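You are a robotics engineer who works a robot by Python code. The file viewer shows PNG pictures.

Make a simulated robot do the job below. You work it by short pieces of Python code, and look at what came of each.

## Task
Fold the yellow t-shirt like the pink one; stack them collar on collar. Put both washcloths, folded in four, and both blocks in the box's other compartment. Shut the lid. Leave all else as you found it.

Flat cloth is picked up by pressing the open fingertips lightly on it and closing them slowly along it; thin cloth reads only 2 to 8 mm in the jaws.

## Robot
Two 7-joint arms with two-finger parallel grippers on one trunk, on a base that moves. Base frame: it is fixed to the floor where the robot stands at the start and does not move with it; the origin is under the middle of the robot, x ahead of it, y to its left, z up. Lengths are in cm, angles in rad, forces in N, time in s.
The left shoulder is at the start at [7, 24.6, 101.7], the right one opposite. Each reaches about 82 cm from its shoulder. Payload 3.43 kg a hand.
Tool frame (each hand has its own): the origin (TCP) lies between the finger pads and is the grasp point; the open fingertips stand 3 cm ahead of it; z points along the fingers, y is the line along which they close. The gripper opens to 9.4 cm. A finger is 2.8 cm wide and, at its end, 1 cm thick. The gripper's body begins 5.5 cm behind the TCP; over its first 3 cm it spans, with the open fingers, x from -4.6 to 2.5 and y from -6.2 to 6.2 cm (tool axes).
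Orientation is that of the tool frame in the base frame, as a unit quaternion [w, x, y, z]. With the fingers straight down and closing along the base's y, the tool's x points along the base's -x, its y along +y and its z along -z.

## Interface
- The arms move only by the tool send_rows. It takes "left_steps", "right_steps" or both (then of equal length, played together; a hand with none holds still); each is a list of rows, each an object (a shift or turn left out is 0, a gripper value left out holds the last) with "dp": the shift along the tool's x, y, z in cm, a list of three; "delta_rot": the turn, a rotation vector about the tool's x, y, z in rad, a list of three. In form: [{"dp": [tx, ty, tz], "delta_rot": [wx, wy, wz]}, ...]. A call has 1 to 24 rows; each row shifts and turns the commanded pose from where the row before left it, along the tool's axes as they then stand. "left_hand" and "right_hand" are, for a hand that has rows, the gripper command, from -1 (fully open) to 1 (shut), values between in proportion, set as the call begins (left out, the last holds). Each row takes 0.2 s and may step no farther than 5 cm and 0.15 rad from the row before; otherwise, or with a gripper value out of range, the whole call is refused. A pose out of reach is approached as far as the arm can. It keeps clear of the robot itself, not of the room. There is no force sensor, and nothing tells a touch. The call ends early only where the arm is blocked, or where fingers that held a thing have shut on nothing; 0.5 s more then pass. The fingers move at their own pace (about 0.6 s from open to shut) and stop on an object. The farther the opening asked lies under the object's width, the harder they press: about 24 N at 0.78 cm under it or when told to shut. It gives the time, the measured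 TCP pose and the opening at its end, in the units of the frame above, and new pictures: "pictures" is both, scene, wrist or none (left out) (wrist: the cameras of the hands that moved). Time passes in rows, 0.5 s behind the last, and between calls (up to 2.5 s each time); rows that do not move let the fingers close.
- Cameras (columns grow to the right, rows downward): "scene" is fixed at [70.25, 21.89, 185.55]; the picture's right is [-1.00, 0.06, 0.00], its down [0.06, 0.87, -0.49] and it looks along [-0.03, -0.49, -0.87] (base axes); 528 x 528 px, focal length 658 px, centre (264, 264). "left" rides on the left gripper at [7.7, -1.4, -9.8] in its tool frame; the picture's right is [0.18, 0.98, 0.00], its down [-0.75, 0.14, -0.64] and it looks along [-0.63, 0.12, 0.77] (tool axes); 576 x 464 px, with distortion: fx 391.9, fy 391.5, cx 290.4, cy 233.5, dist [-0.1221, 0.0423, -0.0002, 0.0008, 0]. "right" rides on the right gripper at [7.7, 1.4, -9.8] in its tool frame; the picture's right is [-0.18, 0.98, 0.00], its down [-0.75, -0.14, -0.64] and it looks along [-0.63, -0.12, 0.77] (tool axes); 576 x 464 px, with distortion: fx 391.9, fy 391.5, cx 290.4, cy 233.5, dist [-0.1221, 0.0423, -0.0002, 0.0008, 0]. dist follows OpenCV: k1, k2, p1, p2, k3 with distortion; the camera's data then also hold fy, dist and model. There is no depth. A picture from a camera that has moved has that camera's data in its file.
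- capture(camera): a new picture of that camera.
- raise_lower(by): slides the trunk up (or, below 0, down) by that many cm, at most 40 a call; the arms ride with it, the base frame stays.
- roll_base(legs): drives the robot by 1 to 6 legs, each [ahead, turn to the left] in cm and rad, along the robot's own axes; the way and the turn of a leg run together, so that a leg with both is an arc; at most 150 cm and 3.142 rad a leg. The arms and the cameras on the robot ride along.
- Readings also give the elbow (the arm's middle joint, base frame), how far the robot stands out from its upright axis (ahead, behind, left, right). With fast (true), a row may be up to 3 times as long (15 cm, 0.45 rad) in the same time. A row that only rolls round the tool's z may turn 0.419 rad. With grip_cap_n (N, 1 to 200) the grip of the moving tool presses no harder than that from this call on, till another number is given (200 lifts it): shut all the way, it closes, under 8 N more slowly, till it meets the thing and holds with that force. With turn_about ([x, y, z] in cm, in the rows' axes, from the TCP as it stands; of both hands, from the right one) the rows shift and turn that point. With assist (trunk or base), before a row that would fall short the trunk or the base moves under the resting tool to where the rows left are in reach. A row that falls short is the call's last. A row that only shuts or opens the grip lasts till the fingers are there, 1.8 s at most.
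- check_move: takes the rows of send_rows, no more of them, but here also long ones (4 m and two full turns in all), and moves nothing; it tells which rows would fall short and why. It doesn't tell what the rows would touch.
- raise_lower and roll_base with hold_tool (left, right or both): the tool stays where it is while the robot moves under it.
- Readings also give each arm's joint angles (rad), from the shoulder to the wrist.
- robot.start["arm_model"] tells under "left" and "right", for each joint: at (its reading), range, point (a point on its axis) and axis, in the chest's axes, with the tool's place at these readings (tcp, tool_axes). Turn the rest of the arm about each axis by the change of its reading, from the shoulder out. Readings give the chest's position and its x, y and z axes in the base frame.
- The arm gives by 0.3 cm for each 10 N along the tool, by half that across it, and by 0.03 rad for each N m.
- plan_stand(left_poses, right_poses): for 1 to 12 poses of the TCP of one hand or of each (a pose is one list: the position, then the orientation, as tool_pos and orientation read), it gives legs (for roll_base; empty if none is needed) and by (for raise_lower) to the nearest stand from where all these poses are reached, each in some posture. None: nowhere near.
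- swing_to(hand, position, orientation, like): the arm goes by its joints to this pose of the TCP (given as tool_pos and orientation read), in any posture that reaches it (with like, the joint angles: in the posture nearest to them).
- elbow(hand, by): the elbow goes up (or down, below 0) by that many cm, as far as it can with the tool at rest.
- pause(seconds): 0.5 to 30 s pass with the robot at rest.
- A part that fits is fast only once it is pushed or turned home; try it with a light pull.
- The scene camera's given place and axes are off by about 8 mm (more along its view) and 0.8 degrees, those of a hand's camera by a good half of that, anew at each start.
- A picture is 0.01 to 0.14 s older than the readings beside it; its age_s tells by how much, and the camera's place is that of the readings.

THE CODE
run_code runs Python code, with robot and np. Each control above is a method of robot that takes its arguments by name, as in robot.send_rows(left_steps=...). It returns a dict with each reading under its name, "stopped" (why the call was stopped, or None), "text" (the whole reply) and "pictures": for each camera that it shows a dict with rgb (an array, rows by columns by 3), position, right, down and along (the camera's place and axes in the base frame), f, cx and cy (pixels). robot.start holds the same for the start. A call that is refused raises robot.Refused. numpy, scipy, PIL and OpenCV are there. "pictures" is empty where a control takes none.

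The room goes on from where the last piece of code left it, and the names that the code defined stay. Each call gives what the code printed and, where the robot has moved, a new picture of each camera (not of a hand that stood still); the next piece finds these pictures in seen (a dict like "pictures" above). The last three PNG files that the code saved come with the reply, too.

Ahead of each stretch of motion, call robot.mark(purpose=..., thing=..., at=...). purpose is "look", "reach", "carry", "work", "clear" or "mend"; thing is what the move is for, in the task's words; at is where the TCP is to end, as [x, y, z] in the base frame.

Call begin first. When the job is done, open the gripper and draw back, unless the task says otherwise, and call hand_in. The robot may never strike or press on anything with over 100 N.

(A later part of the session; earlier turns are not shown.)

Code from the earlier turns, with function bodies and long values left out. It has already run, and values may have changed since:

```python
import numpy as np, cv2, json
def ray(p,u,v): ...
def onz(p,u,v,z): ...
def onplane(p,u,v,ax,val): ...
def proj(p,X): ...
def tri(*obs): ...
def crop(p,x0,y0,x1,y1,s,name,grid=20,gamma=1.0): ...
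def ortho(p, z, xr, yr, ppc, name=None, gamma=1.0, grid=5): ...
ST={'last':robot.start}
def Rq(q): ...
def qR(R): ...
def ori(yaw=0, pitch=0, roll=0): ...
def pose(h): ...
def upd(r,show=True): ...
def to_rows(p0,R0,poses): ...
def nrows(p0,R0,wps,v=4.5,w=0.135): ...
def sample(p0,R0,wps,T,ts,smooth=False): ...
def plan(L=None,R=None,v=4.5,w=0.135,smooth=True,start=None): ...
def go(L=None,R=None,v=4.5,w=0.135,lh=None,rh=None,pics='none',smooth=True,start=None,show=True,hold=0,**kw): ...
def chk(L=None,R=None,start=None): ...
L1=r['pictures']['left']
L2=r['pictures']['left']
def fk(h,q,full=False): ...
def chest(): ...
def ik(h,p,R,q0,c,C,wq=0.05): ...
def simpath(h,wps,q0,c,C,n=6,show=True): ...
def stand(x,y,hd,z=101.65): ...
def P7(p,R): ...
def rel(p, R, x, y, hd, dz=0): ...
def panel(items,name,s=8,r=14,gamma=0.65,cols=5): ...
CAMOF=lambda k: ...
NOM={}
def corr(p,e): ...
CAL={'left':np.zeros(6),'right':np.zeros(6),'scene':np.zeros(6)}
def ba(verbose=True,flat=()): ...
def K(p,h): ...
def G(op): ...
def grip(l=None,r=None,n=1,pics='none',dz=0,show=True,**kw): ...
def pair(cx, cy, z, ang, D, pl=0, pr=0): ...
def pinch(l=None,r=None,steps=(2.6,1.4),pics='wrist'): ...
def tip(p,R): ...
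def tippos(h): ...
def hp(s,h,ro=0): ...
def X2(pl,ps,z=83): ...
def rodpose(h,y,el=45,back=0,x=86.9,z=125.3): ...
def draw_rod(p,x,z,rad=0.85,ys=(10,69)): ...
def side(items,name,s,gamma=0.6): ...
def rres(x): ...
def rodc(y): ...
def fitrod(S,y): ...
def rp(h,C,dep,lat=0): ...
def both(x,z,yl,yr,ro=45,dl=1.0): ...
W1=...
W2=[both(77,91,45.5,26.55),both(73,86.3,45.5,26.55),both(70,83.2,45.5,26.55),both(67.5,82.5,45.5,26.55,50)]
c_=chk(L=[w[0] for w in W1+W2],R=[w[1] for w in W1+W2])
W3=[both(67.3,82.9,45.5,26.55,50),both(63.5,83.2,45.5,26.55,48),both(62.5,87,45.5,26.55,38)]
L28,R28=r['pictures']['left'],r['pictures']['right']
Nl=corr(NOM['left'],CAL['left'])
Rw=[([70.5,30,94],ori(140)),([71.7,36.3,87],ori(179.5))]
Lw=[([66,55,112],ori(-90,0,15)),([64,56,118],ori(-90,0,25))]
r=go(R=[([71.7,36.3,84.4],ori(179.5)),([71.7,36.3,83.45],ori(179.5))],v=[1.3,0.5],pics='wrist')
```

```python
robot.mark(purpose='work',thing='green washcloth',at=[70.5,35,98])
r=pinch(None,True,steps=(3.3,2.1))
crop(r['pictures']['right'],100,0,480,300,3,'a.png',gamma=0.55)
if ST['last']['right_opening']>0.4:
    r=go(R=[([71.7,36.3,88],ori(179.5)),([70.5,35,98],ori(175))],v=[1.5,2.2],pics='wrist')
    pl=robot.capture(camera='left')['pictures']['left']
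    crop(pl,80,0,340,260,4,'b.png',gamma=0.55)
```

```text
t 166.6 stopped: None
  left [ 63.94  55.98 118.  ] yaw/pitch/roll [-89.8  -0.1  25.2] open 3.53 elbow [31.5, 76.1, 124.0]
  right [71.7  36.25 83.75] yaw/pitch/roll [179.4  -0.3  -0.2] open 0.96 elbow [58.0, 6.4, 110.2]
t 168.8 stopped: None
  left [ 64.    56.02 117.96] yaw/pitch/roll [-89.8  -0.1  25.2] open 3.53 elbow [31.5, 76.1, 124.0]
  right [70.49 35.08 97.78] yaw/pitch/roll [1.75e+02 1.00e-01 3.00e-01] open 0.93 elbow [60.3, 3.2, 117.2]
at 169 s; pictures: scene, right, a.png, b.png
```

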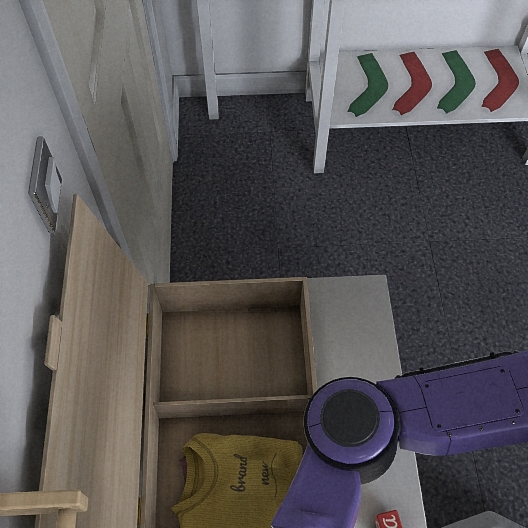

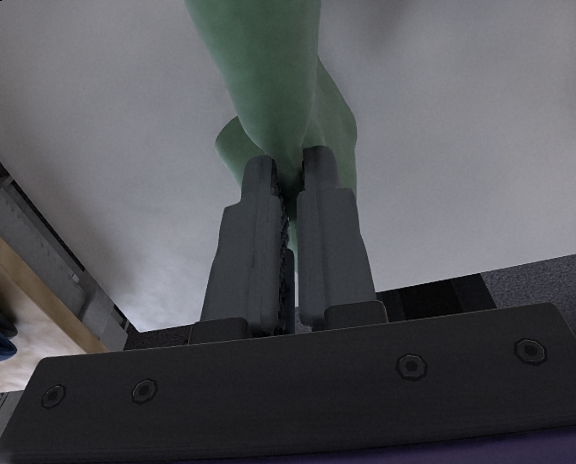

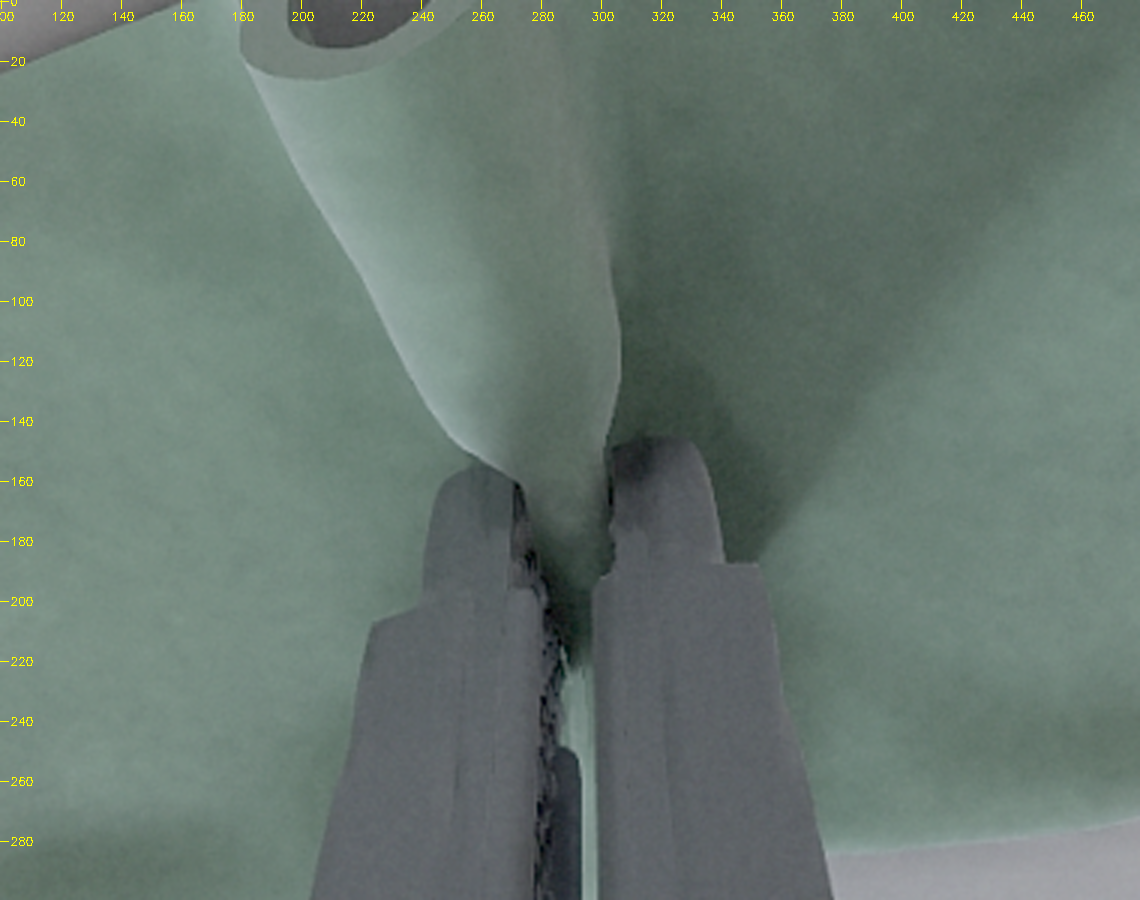

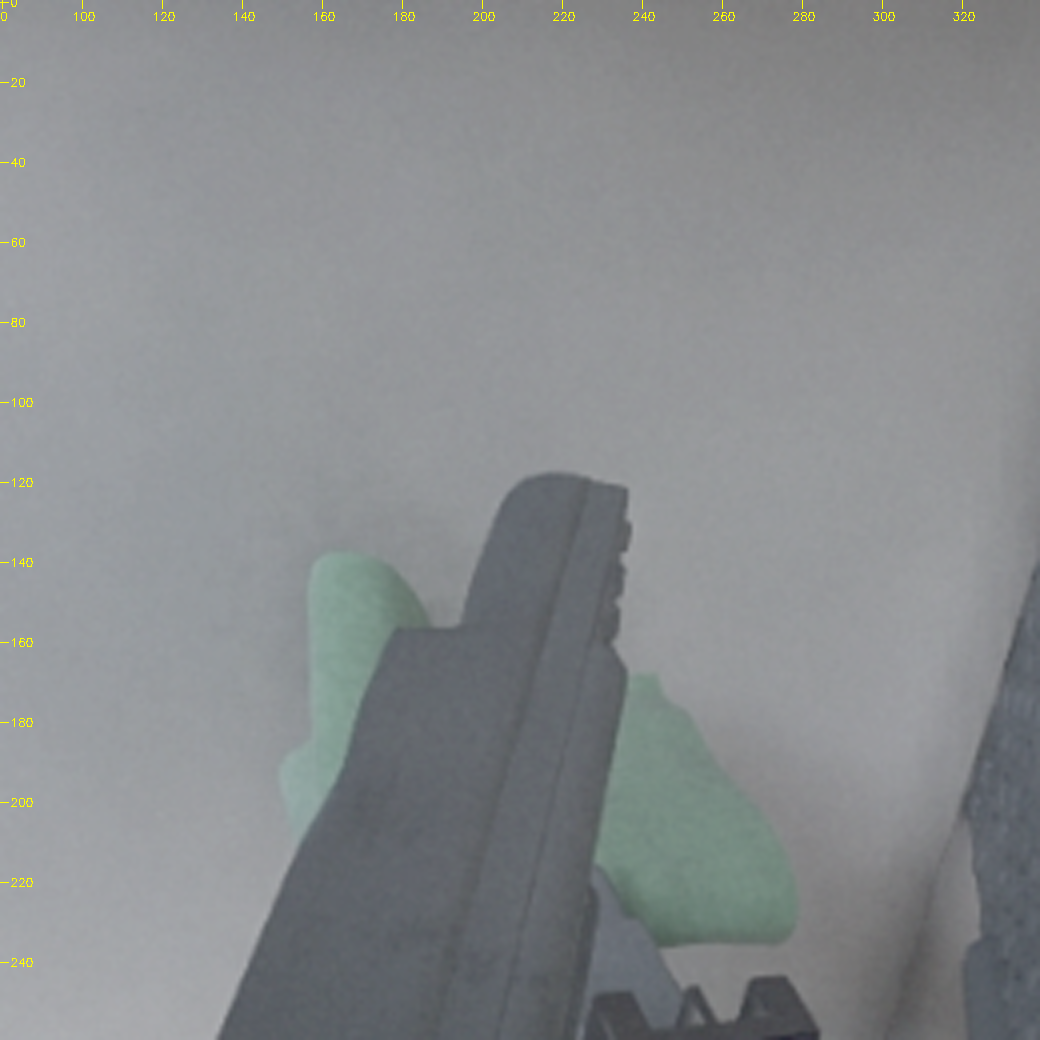

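```python
W=[tip([68,24,103.5],ori(150)),tip([71,-2,105],ori(110,0,-10)),tip([76,-19.5,103.5],ori(89,0,-28)),tip([79,-20.4,94.5],ori(89,0,-40))]
W2=[tip([78.2,-20.4,91.8],ori(89,0,-40)),tip([75,-20.4,88],ori(89,0,-38)),tip([72,-20.4,84.8],ori(89,0,-25)),tip([69.8,-20.4,82.9],ori(89,0,-15))]
c_=chk(R=W+W2)
if 'every row' in c_['text']:
    robot.mark(purpose='carry',thing='green washcloth',at=list(W[-1][0]))
    r=go(R=W,v=[3.5,3.8,3.2,2.3],pics='both')
    crop(r['pictures']['scene'],130,250,380,430,4,'a.png',gamma=0.55)
```

```text
every row is in reach
t 175.3 stopped: None
  left [ 64.    55.97 117.98] yaw/pitch/roll [-89.8  -0.1  25.2] open 3.53 elbow [31.5, 76.1, 123.9]
  right [ 77.01 -20.41  96.64] yaw/pitch/roll [ 89.2   0.3 -39.9] open 0.78 elbow [34.0, -27.1, 122.7]
at 176 s; pictures: scene, right, a.png
```

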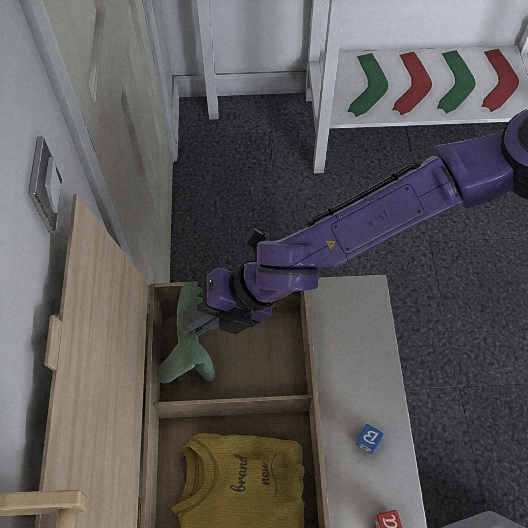

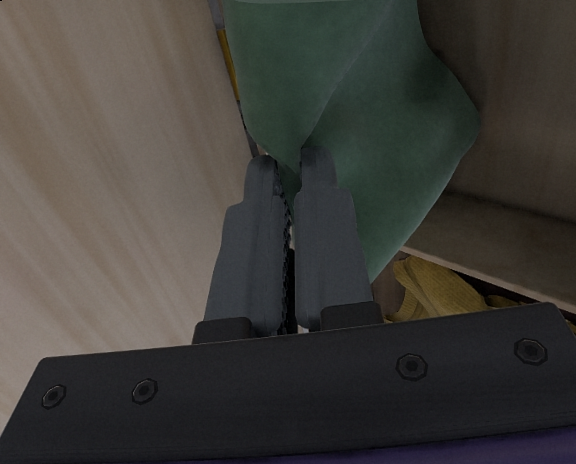

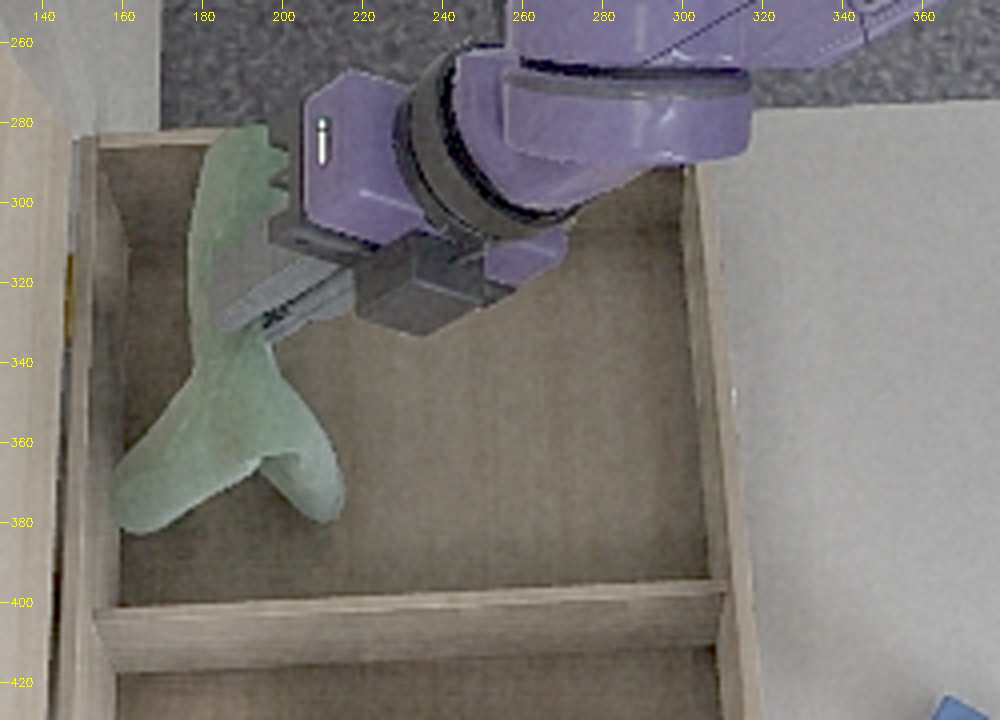

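```python
W2=[tip([78.6,-20.5,91.6],ori(89,0,-50)),tip([73,-20.5,90.2],ori(89,0,-50)),tip([70.6,-20.5,87.3],ori(89,0,-32)),tip([69,-20.5,84.8],ori(89,0,-17))]
c_=chk(R=W2)
if 'every row' in c_['text']:
    robot.mark(purpose='carry',thing='green washcloth',at=list(W2[-1][0]))
    r=go(R=W2,v=1.5,w=0.1,pics='both')
    crop(r['pictures']['scene'],130,250,380,430,4,'a.png',gamma=0.55)
    crop(r['pictures']['right'],0,0,576,330,2,'b.png',gamma=0.55)
```

```text
every row is in reach
t 178.9 stopped: None
  left [ 64.    55.99 117.97] yaw/pitch/roll [-89.8  -0.1  25.2] open 3.53 elbow [31.5, 76.0, 123.9]
  right [ 68.13 -20.46  87.64] yaw/pitch/roll [ 88.7   0.1 -17.3] open 0.71 elbow [34.9, -27.0, 123.9]
at 179 s; pictures: scene, right, a.png, b.png
```

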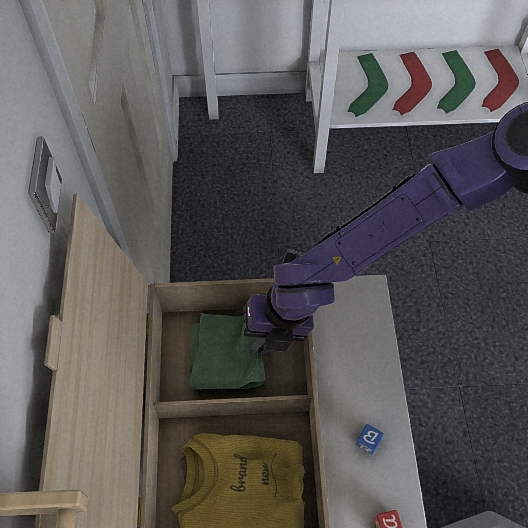

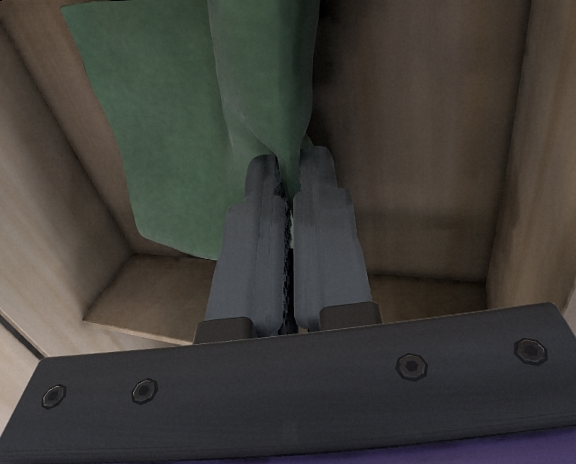

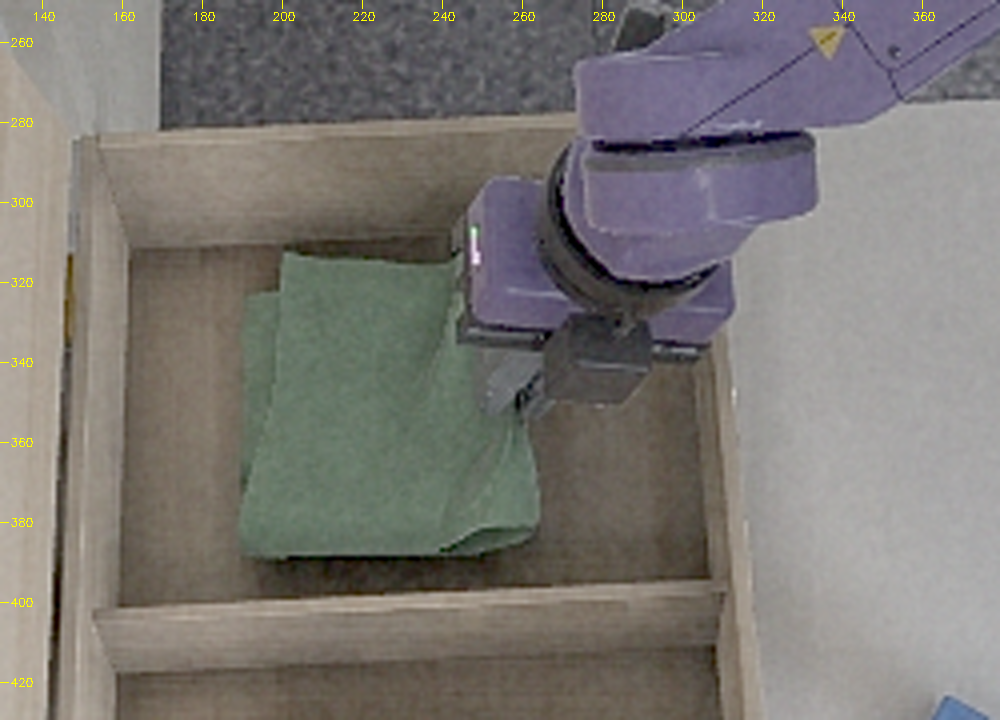

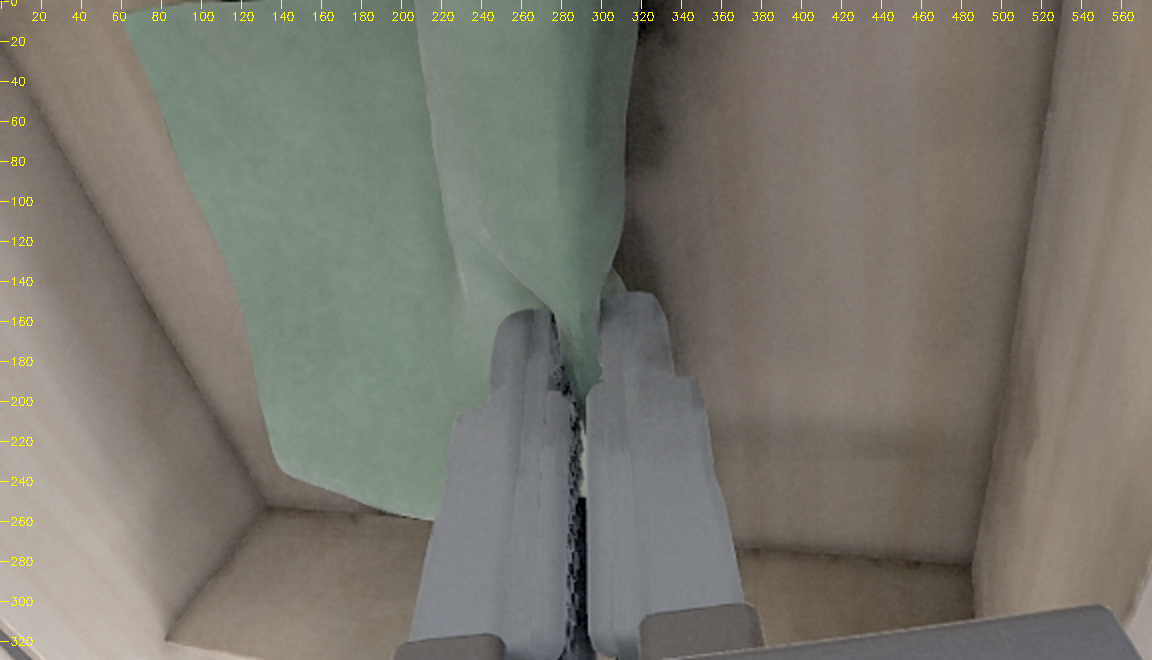

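```python
r=go(R=[tip([68.1,-20.5,83.0],ori(89,0,-10))],v=1.0,show=False)
robot.mark(purpose='clear',thing='green washcloth',at=[66,-19,100])
r=go(R=[tip([68,-20.5,83.2],ori(89,0,-9)),tip([65.6,-20.5,83.7],ori(89,0,-3)),tip([65.6,-20.5,88],ori(89,0,-2)),tip([66.5,-18,99],ori(89,0,-8))],v=[0.12,1.2,2.5,4],rh=G(2.5),pics='wrist')
R29=r['pictures']['right']
robot.mark(purpose='reach',thing='purple washcloth',at=[75,15,137])
Lw=[([66,47,130],ori(-90,0,36)),rodpose('left',34.5,back=14)]
Rw=[([68,0,122],ori(90,0,-28)),rodpose('right',15.3,back=14)]
chk(L=Lw,R=Rw)
r=go(L=Lw,R=Rw,lh=G(3.5),rh=G(3.5),pics='both')
L30,R30,S30=[r['pictures'][k] for k in('left','right','scene')]
crop(S30,130,250,380,430,4,'a.png',gamma=0.55)
crop(R29,0,0,576,330,2,'b.png',gamma=0.55)
```

```text
t 182.8 stopped: None
  left [ 64.01  55.98 117.97] yaw/pitch/roll [-89.8  -0.1  25.2] open 3.53 elbow [31.5, 76.1, 124.0]
  right [ 66.13 -18.07 102.  ] yaw/pitch/roll [88.7 -0.1 -8. ] open 2.51 elbow [31.6, -26.8, 126.7]
every row is in reach
t 185.9 stopped: None
  left [ 74.94  34.46 137.31] yaw/pitch/roll [-90.1  -0.2  44.6] open 3.53 elbow [44.2, 58.1, 134.6]
  right [ 74.93  15.12 137.51] yaw/pitch/roll [ 90.1   0.  -44.6] open 3.5 elbow [55.61, -11.4, 131.4]
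at 186 s; pictures: scene, right, left, a.png, b.png
```

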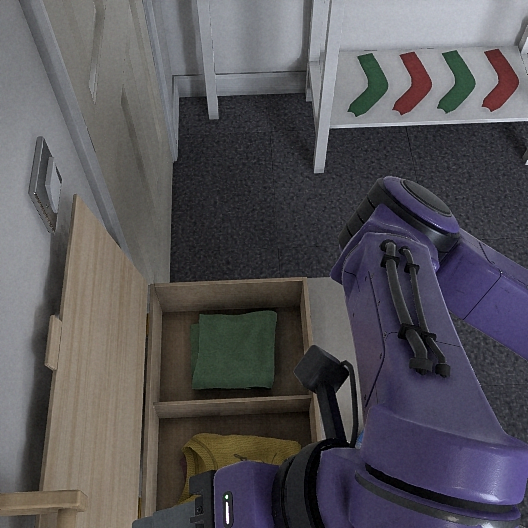

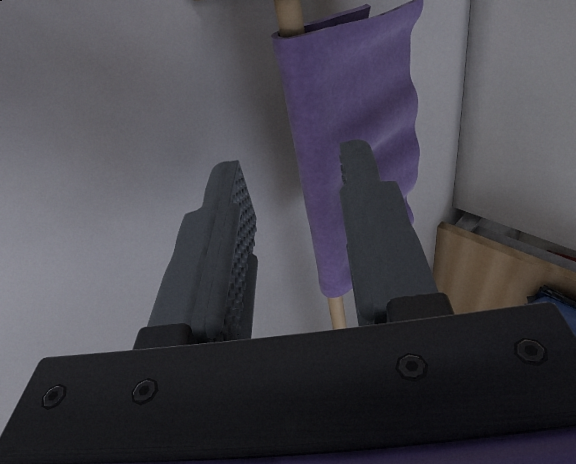

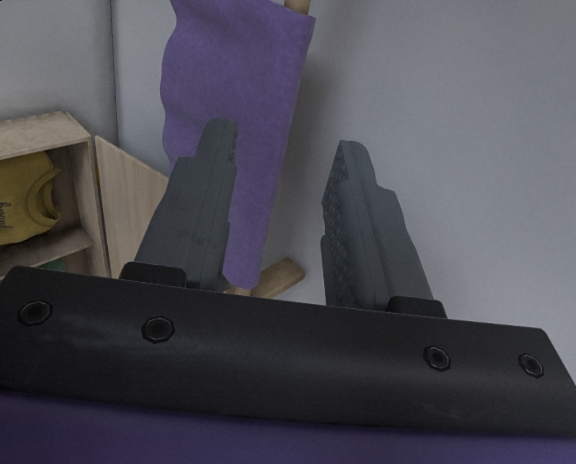

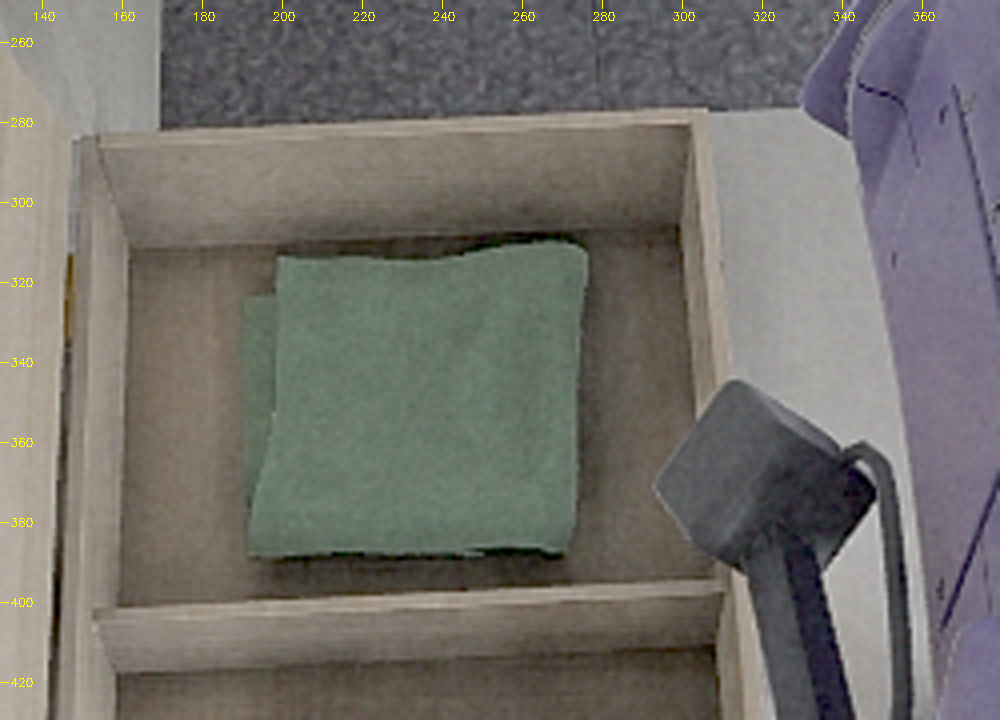

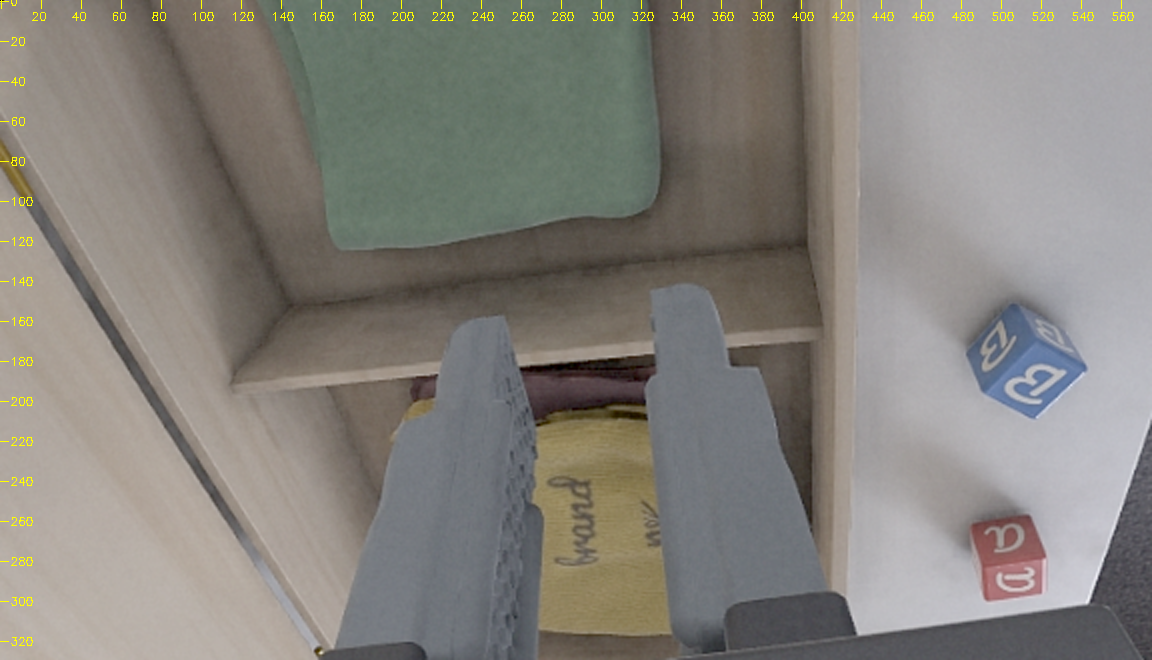

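```python
CL=np.array([86.95,34.6,125.1]);CR=np.array([86.6,15.3,125.05])
robot.mark(purpose='reach',thing='purple washcloth',at=list(rp('right',CR,-2.5)[0]))
r=go(L=[rp('left',CL,-2.5)],R=[rp('right',CR,-2.5)],v=3,pics='wrist')
L31,R31=r['pictures']['left'],r['pictures']['right']
side([(R31,220,0,480,130),(R30,240,0,460,60)],'a.png',4)
side([(L31,90,0,360,110),(L30,150,0,350,40)],'b.png',4)
```

```text
t 187.9 stopped: None
  left [ 83.21  34.69 129.02] yaw/pitch/roll [-90.6   0.3  45.3] open 3.53 elbow [46.8, 55.9, 129.8]
  right [ 82.72  15.39 128.96] yaw/pitch/roll [ 89.6  -0.  -45.1] open 3.5 elbow [57.4, -11.0, 125.4]
at 188 s; pictures: scene, right, left, a.png, b.png
```

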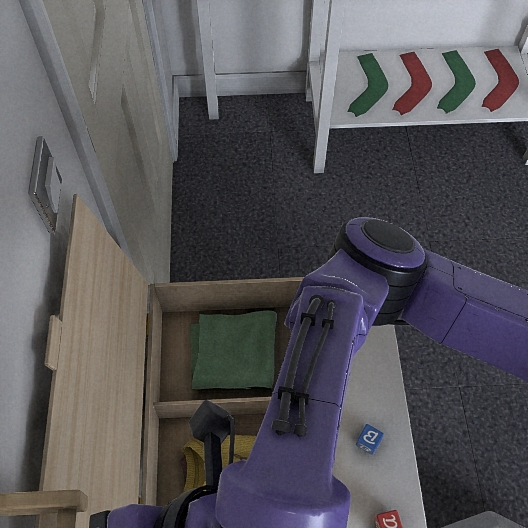

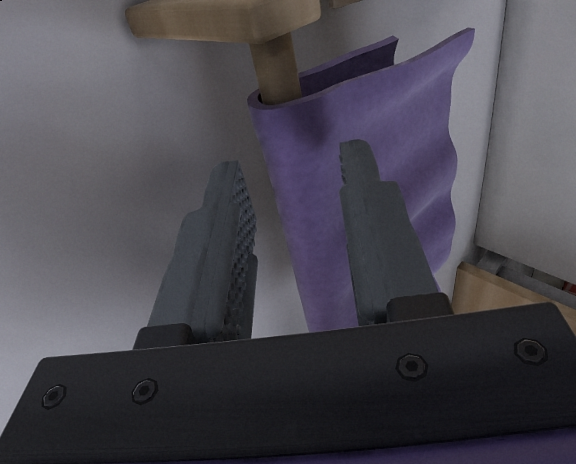

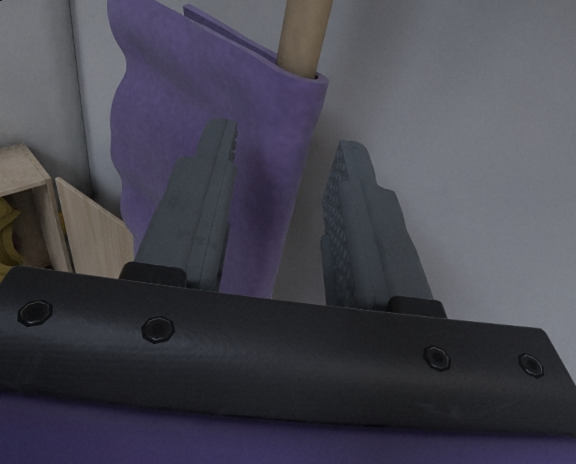

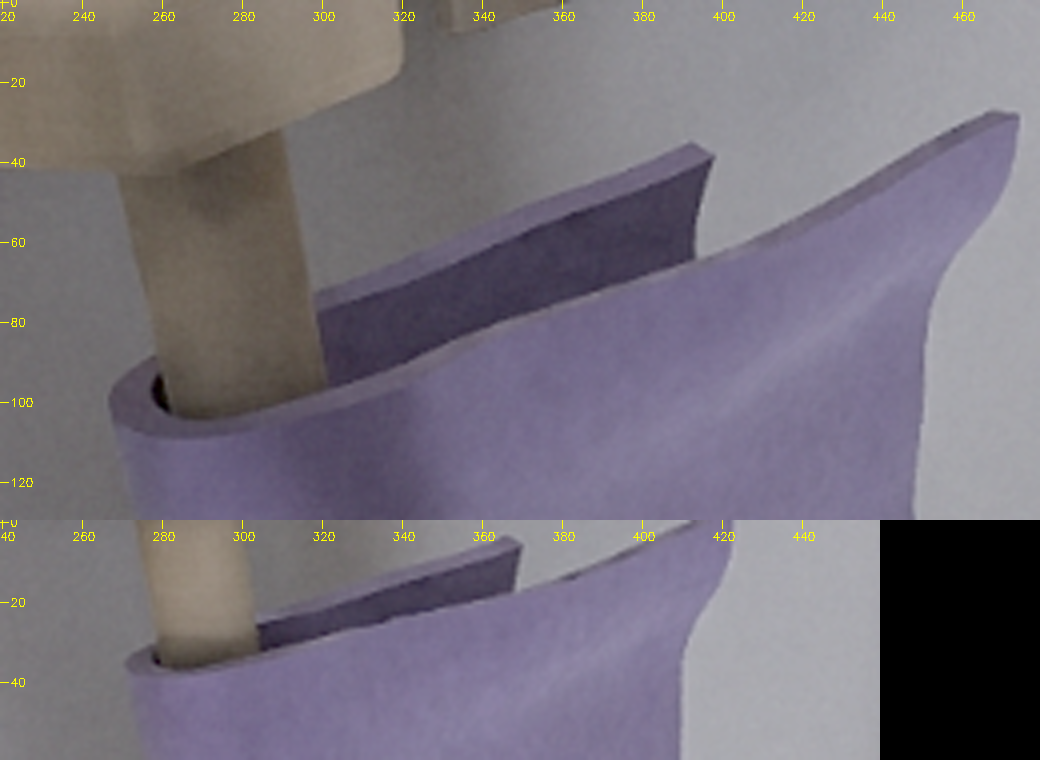

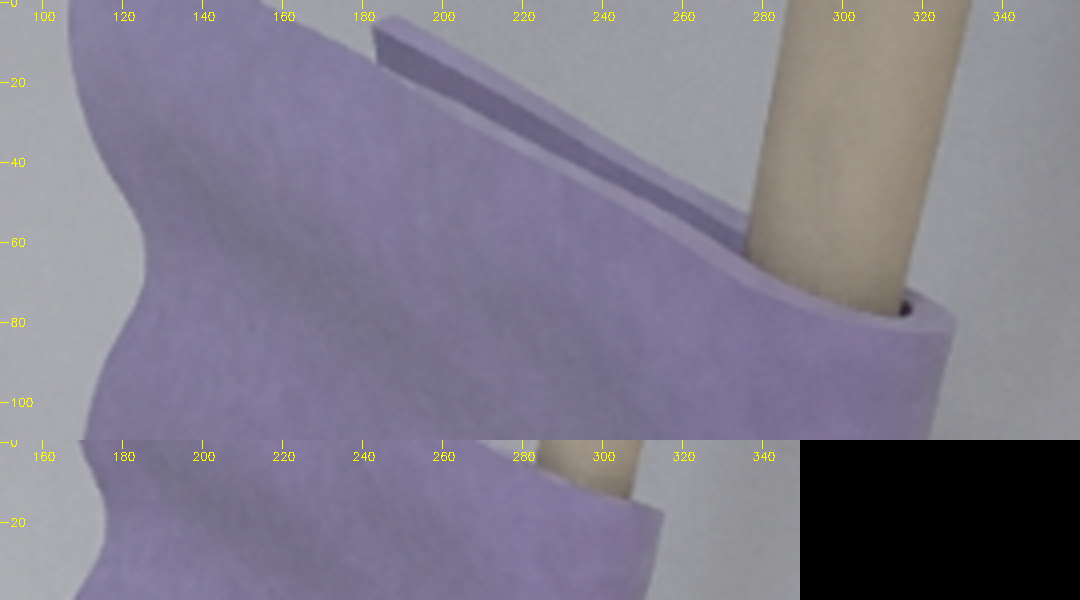

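```python
Ra,Rb,La,Lb=K(R31,'right'),K(R30,'right'),K(L31,'left'),K(L30,'left')
CR=fitrod([(Ra,[(249.5,48),(258,84),(292,45),(300.5,90)]),(Rb,[(273.5,3),(278,28),(299.5,3),(304,27)])],15.3)
CL=fitrod([(La,[(285.7,4),(277,55),(331.5,4),(316.5,68)]),(Lb,[(284,3),(309.5,3),(307,12)])],34.6)
print('back right',tri((Ra,395,36.5),(Rb,368,4.5)),[onplane(Ra,395,36.5,0,x).round(1) for x in(87.3,87.7,88.1)])
print('front right',tri((Ra,472,27.5),(K(L2,'left'),149,31)))
print('back left',[onplane(La,185,5,0,x).round(1) for x in(87.6,88,88.4)],[onplane(La,185,5,1,y).round(1) for y in(37.6,38.0)])
print('front left',tri((K(L1,'left'),182,205.5),(K(L2,'left'),323.5,50.5)))
print('edges on rod',onz(Ra,275,105,125.9).round(2),onz(La,305,79,126.0).round(2))
```

```text
[ 86.66 124.94] [-0.    0.   -0.    0.01  0.01  0.03 -0.01  0.04 -0.01]
[ 86.99 125.09] [ 0.02  0.01 -0.   -0.   -0.03  0.02 -0.02  0.01]
back right (array([ 87.9 ,  13.58, 114.97]), [0.01, 0.01]) [array([ 87.3,  13.3, 115.9]), array([ 87.7,  13.5, 115.3]), array([ 88.1,  13.7, 114.7])]
front right (array([ 84.49,  13.58, 112.82]), [0.04, 0.04])
back left [array([ 87.6,  37.6, 116.7]), array([ 88. ,  37.4, 116.1]), array([ 88.4,  37.3, 115.5])] [array([ 87.6,  37.6, 116.7]), array([ 86.5,  38. , 118.3])]
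front left (array([ 86.36,  37.82, 112.32]), [0.0, 0.0])
edges on rod [ 85.94  12.84 125.9 ] [ 86.59  37.35 126.  ]
at 188 s; pictures: none, as the robot has not moved
```

```python
CR[1]=15.4;CL[1]=34.7
robot.mark(purpose='reach',thing='purple washcloth',at=list(rp('right',CR,0.8)[0]))
r=go(L=[rp('left',CL,1.7,0.05)],R=[rp('right',CR,0.8,0.05)],v=1.2,show=False)
r=grip(1,1,n=5,grip_cap_n=7,pics='wrist')
side([(r['pictures']['left'],120,40,440,200),(r['pictures']['right'],160,40,480,200)],'a.png',3)
if 1.9<r['left_opening']<2.6 and 1.9<r['right_opening']<2.6:
    robot.mark(purpose='work',thing='purple washcloth',at=list(rp('right',CR,-1.6)[0]))
    r=go(L=[rp('left',CL,0.1,0.08),rp('left',CL,-1.6,0.08)],R=[rp('right',CR,0.1,0.08),rp('right',CR,-1.6,0.08)],v=[0.45,0.2],smooth=False,pics='wrist')
    side([(r['pictures']['left'],120,20,440,200),(r['pictures']['right'],160,20,480,200)],'b.png',3)
```

```text
t 192.6 stopped: None
  left [ 86.14  34.78 126.08] yaw/pitch/roll [-90.6   0.1  44.9] open 2.2 elbow [47.4, 54.3, 128.8]
  right [ 85.27  15.4  126.52] yaw/pitch/roll [ 89.1   0.1 -45.3] open 2.2 elbow [57.8, -10.5, 124.0]
t 195.6 stopped: None
  left [ 83.63  34.65 128.39] yaw/pitch/roll [-90.7   0.2  45. ] open 0.71 elbow [46.8, 55.7, 129.7]
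  right [ 83.39  15.45 128.28] yaw/pitch/roll [ 89.1   0.  -44.7] open 0.99 elbow [57.6, -10.7, 125.1]
at 196 s; pictures: scene, right, left, a.png, b.png
```

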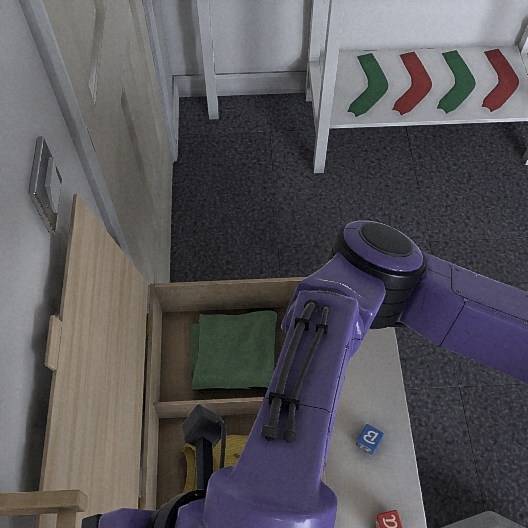

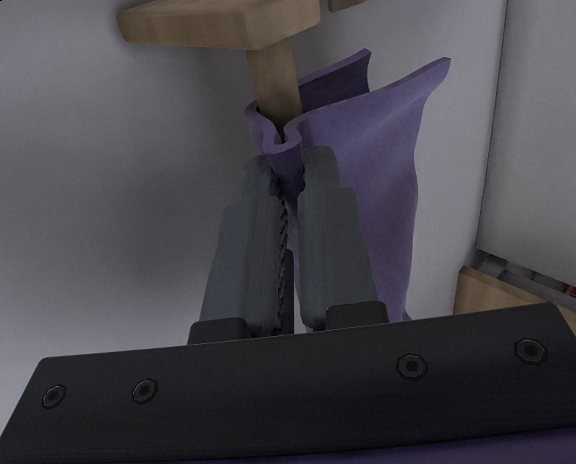

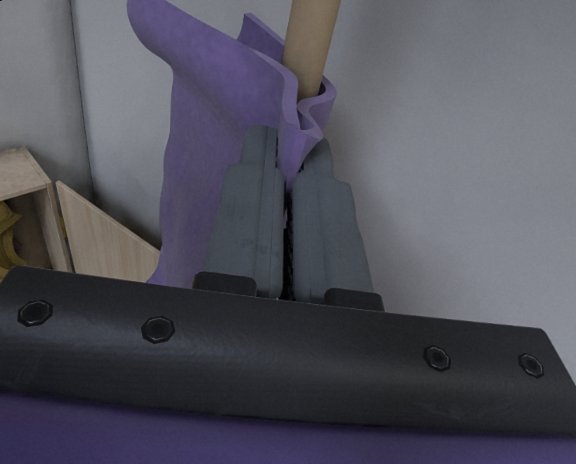

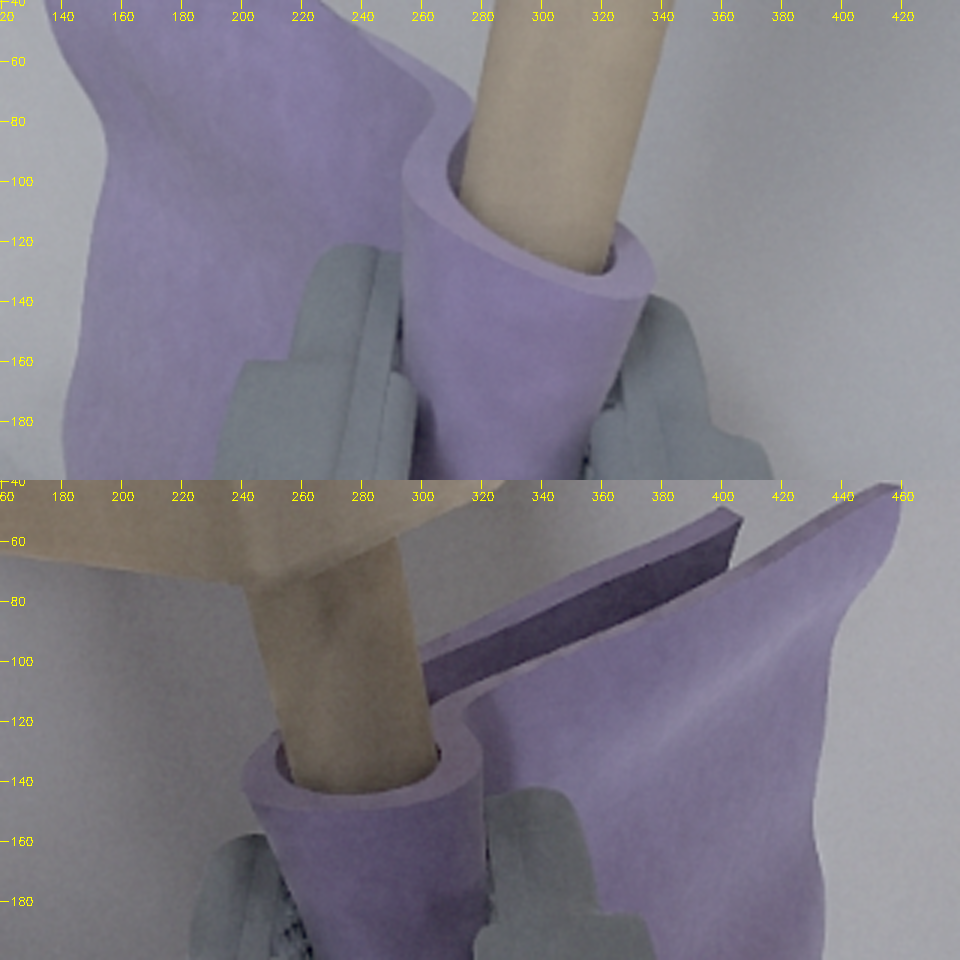

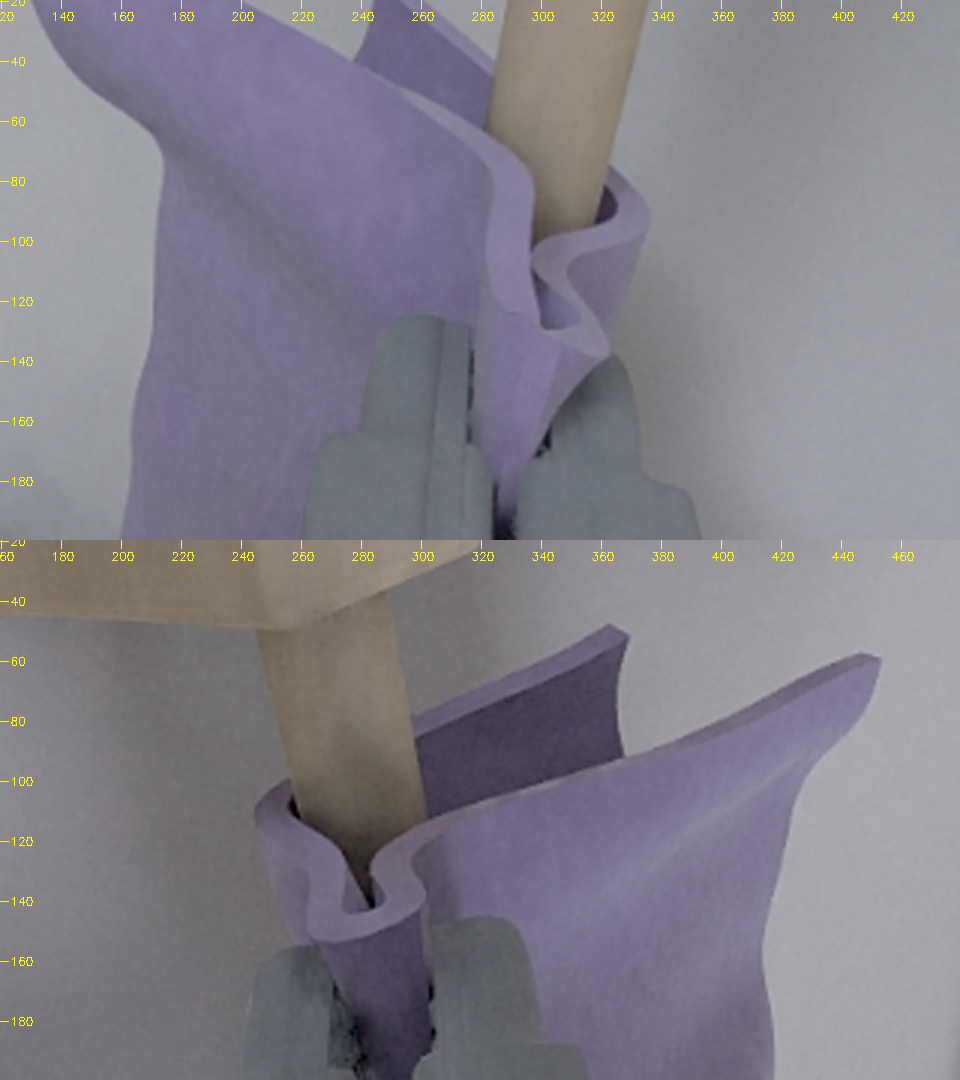

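```python
yl,yr=45.7,26.45
W1=[both(82.2,130.5,34.65,15.4),both(76.7,133,34.65,15.4),both(73,122,39,19.75),both(75,103,44.5,25.25),both(78,94,yl,yr)]
W2=[both(77,91,yl,yr),both(73,86.3,yl,yr),both(70,83.2,yl,yr),both(67.0,82.5,yl,yr,50)]
c_=chk(L=[w[0] for w in W1+W2],R=[w[1] for w in W1+W2])
if 'every row' in c_['text']:
    robot.mark(purpose='carry',thing='purple washcloth',at=list(W2[-1][1][0]))
    r=go(L=[w[0] for w in W1],R=[w[1] for w in W1],v=[2,2.5,4,4,3],grip_cap_n=18,pics='wrist')
    side([(r['pictures']['left'],100,0,440,200),(r['pictures']['right'],180,0,520,200)],'c.png',2)
    if not r['stopped'] and min(r['left_opening'],r['right_opening'])>0.3:
        r=go(L=[w[0] for w in W2],R=[w[1] for w in W2],v=1.8,show=False)
        W3=[both(66.8,82.9,yl,yr,50),both(63,83.2,yl,yr,48),both(62.3,87,yl,yr,38)]
        robot.mark(purpose='clear',thing='purple washcloth',at=list(W3[-1][1][0]))
        r=go(L=[w[0] for w in W3],R=[w[1] for w in W3],v=[0.3,1.4,2.5],lh=G(2.3),rh=G(2.3),grip_cap_n=200,show=False)
        robot.mark(purpose='reach',thing='purple washcloth',at=[70,22,101])
        r=go(L=[([69,52,104],ori(-90,0,8))],R=[([70,22,101],ori(100,0,0))],lh=G(8),rh=G(8),pics='wrist')
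        L32,R32=r['pictures']['left'],r['pictures']['right']
        ortho(K(L32,'left'),80.6,(58,86),(18,54),26,'a.png',gamma=0.6,grid=2)
        ortho(K(R32,'right'),80.6,(58,86),(18,54),26,'b.png',gamma=0.6,grid=2)
```

```text
every row is in reach
t 200.3 stopped: None
  left [76.66 45.94 95.42] yaw/pitch/roll [-90.2  -0.3  45. ] open 0.68 elbow [39.6, 69.2, 113.9]
  right [75.84 26.56 96.14] yaw/pitch/roll [ 90.1   0.2 -45.2] open 0.5 elbow [57.1, -6.7, 110.5]
t 208.2 stopped: None
  left [ 68.95  52.05 104.03] yaw/pitch/roll [-89.9   0.2   7.9] open 8.03 elbow [38.9, 71.3, 120.3]
  right [ 70.    22.03 101.07] yaw/pitch/roll [1.003e+02 2.000e-01 1.000e-01] open 8.03 elbow [57.7, -8.6, 114.0]
at 208 s; pictures: scene, right, left, c.png, a.png, b.png
```

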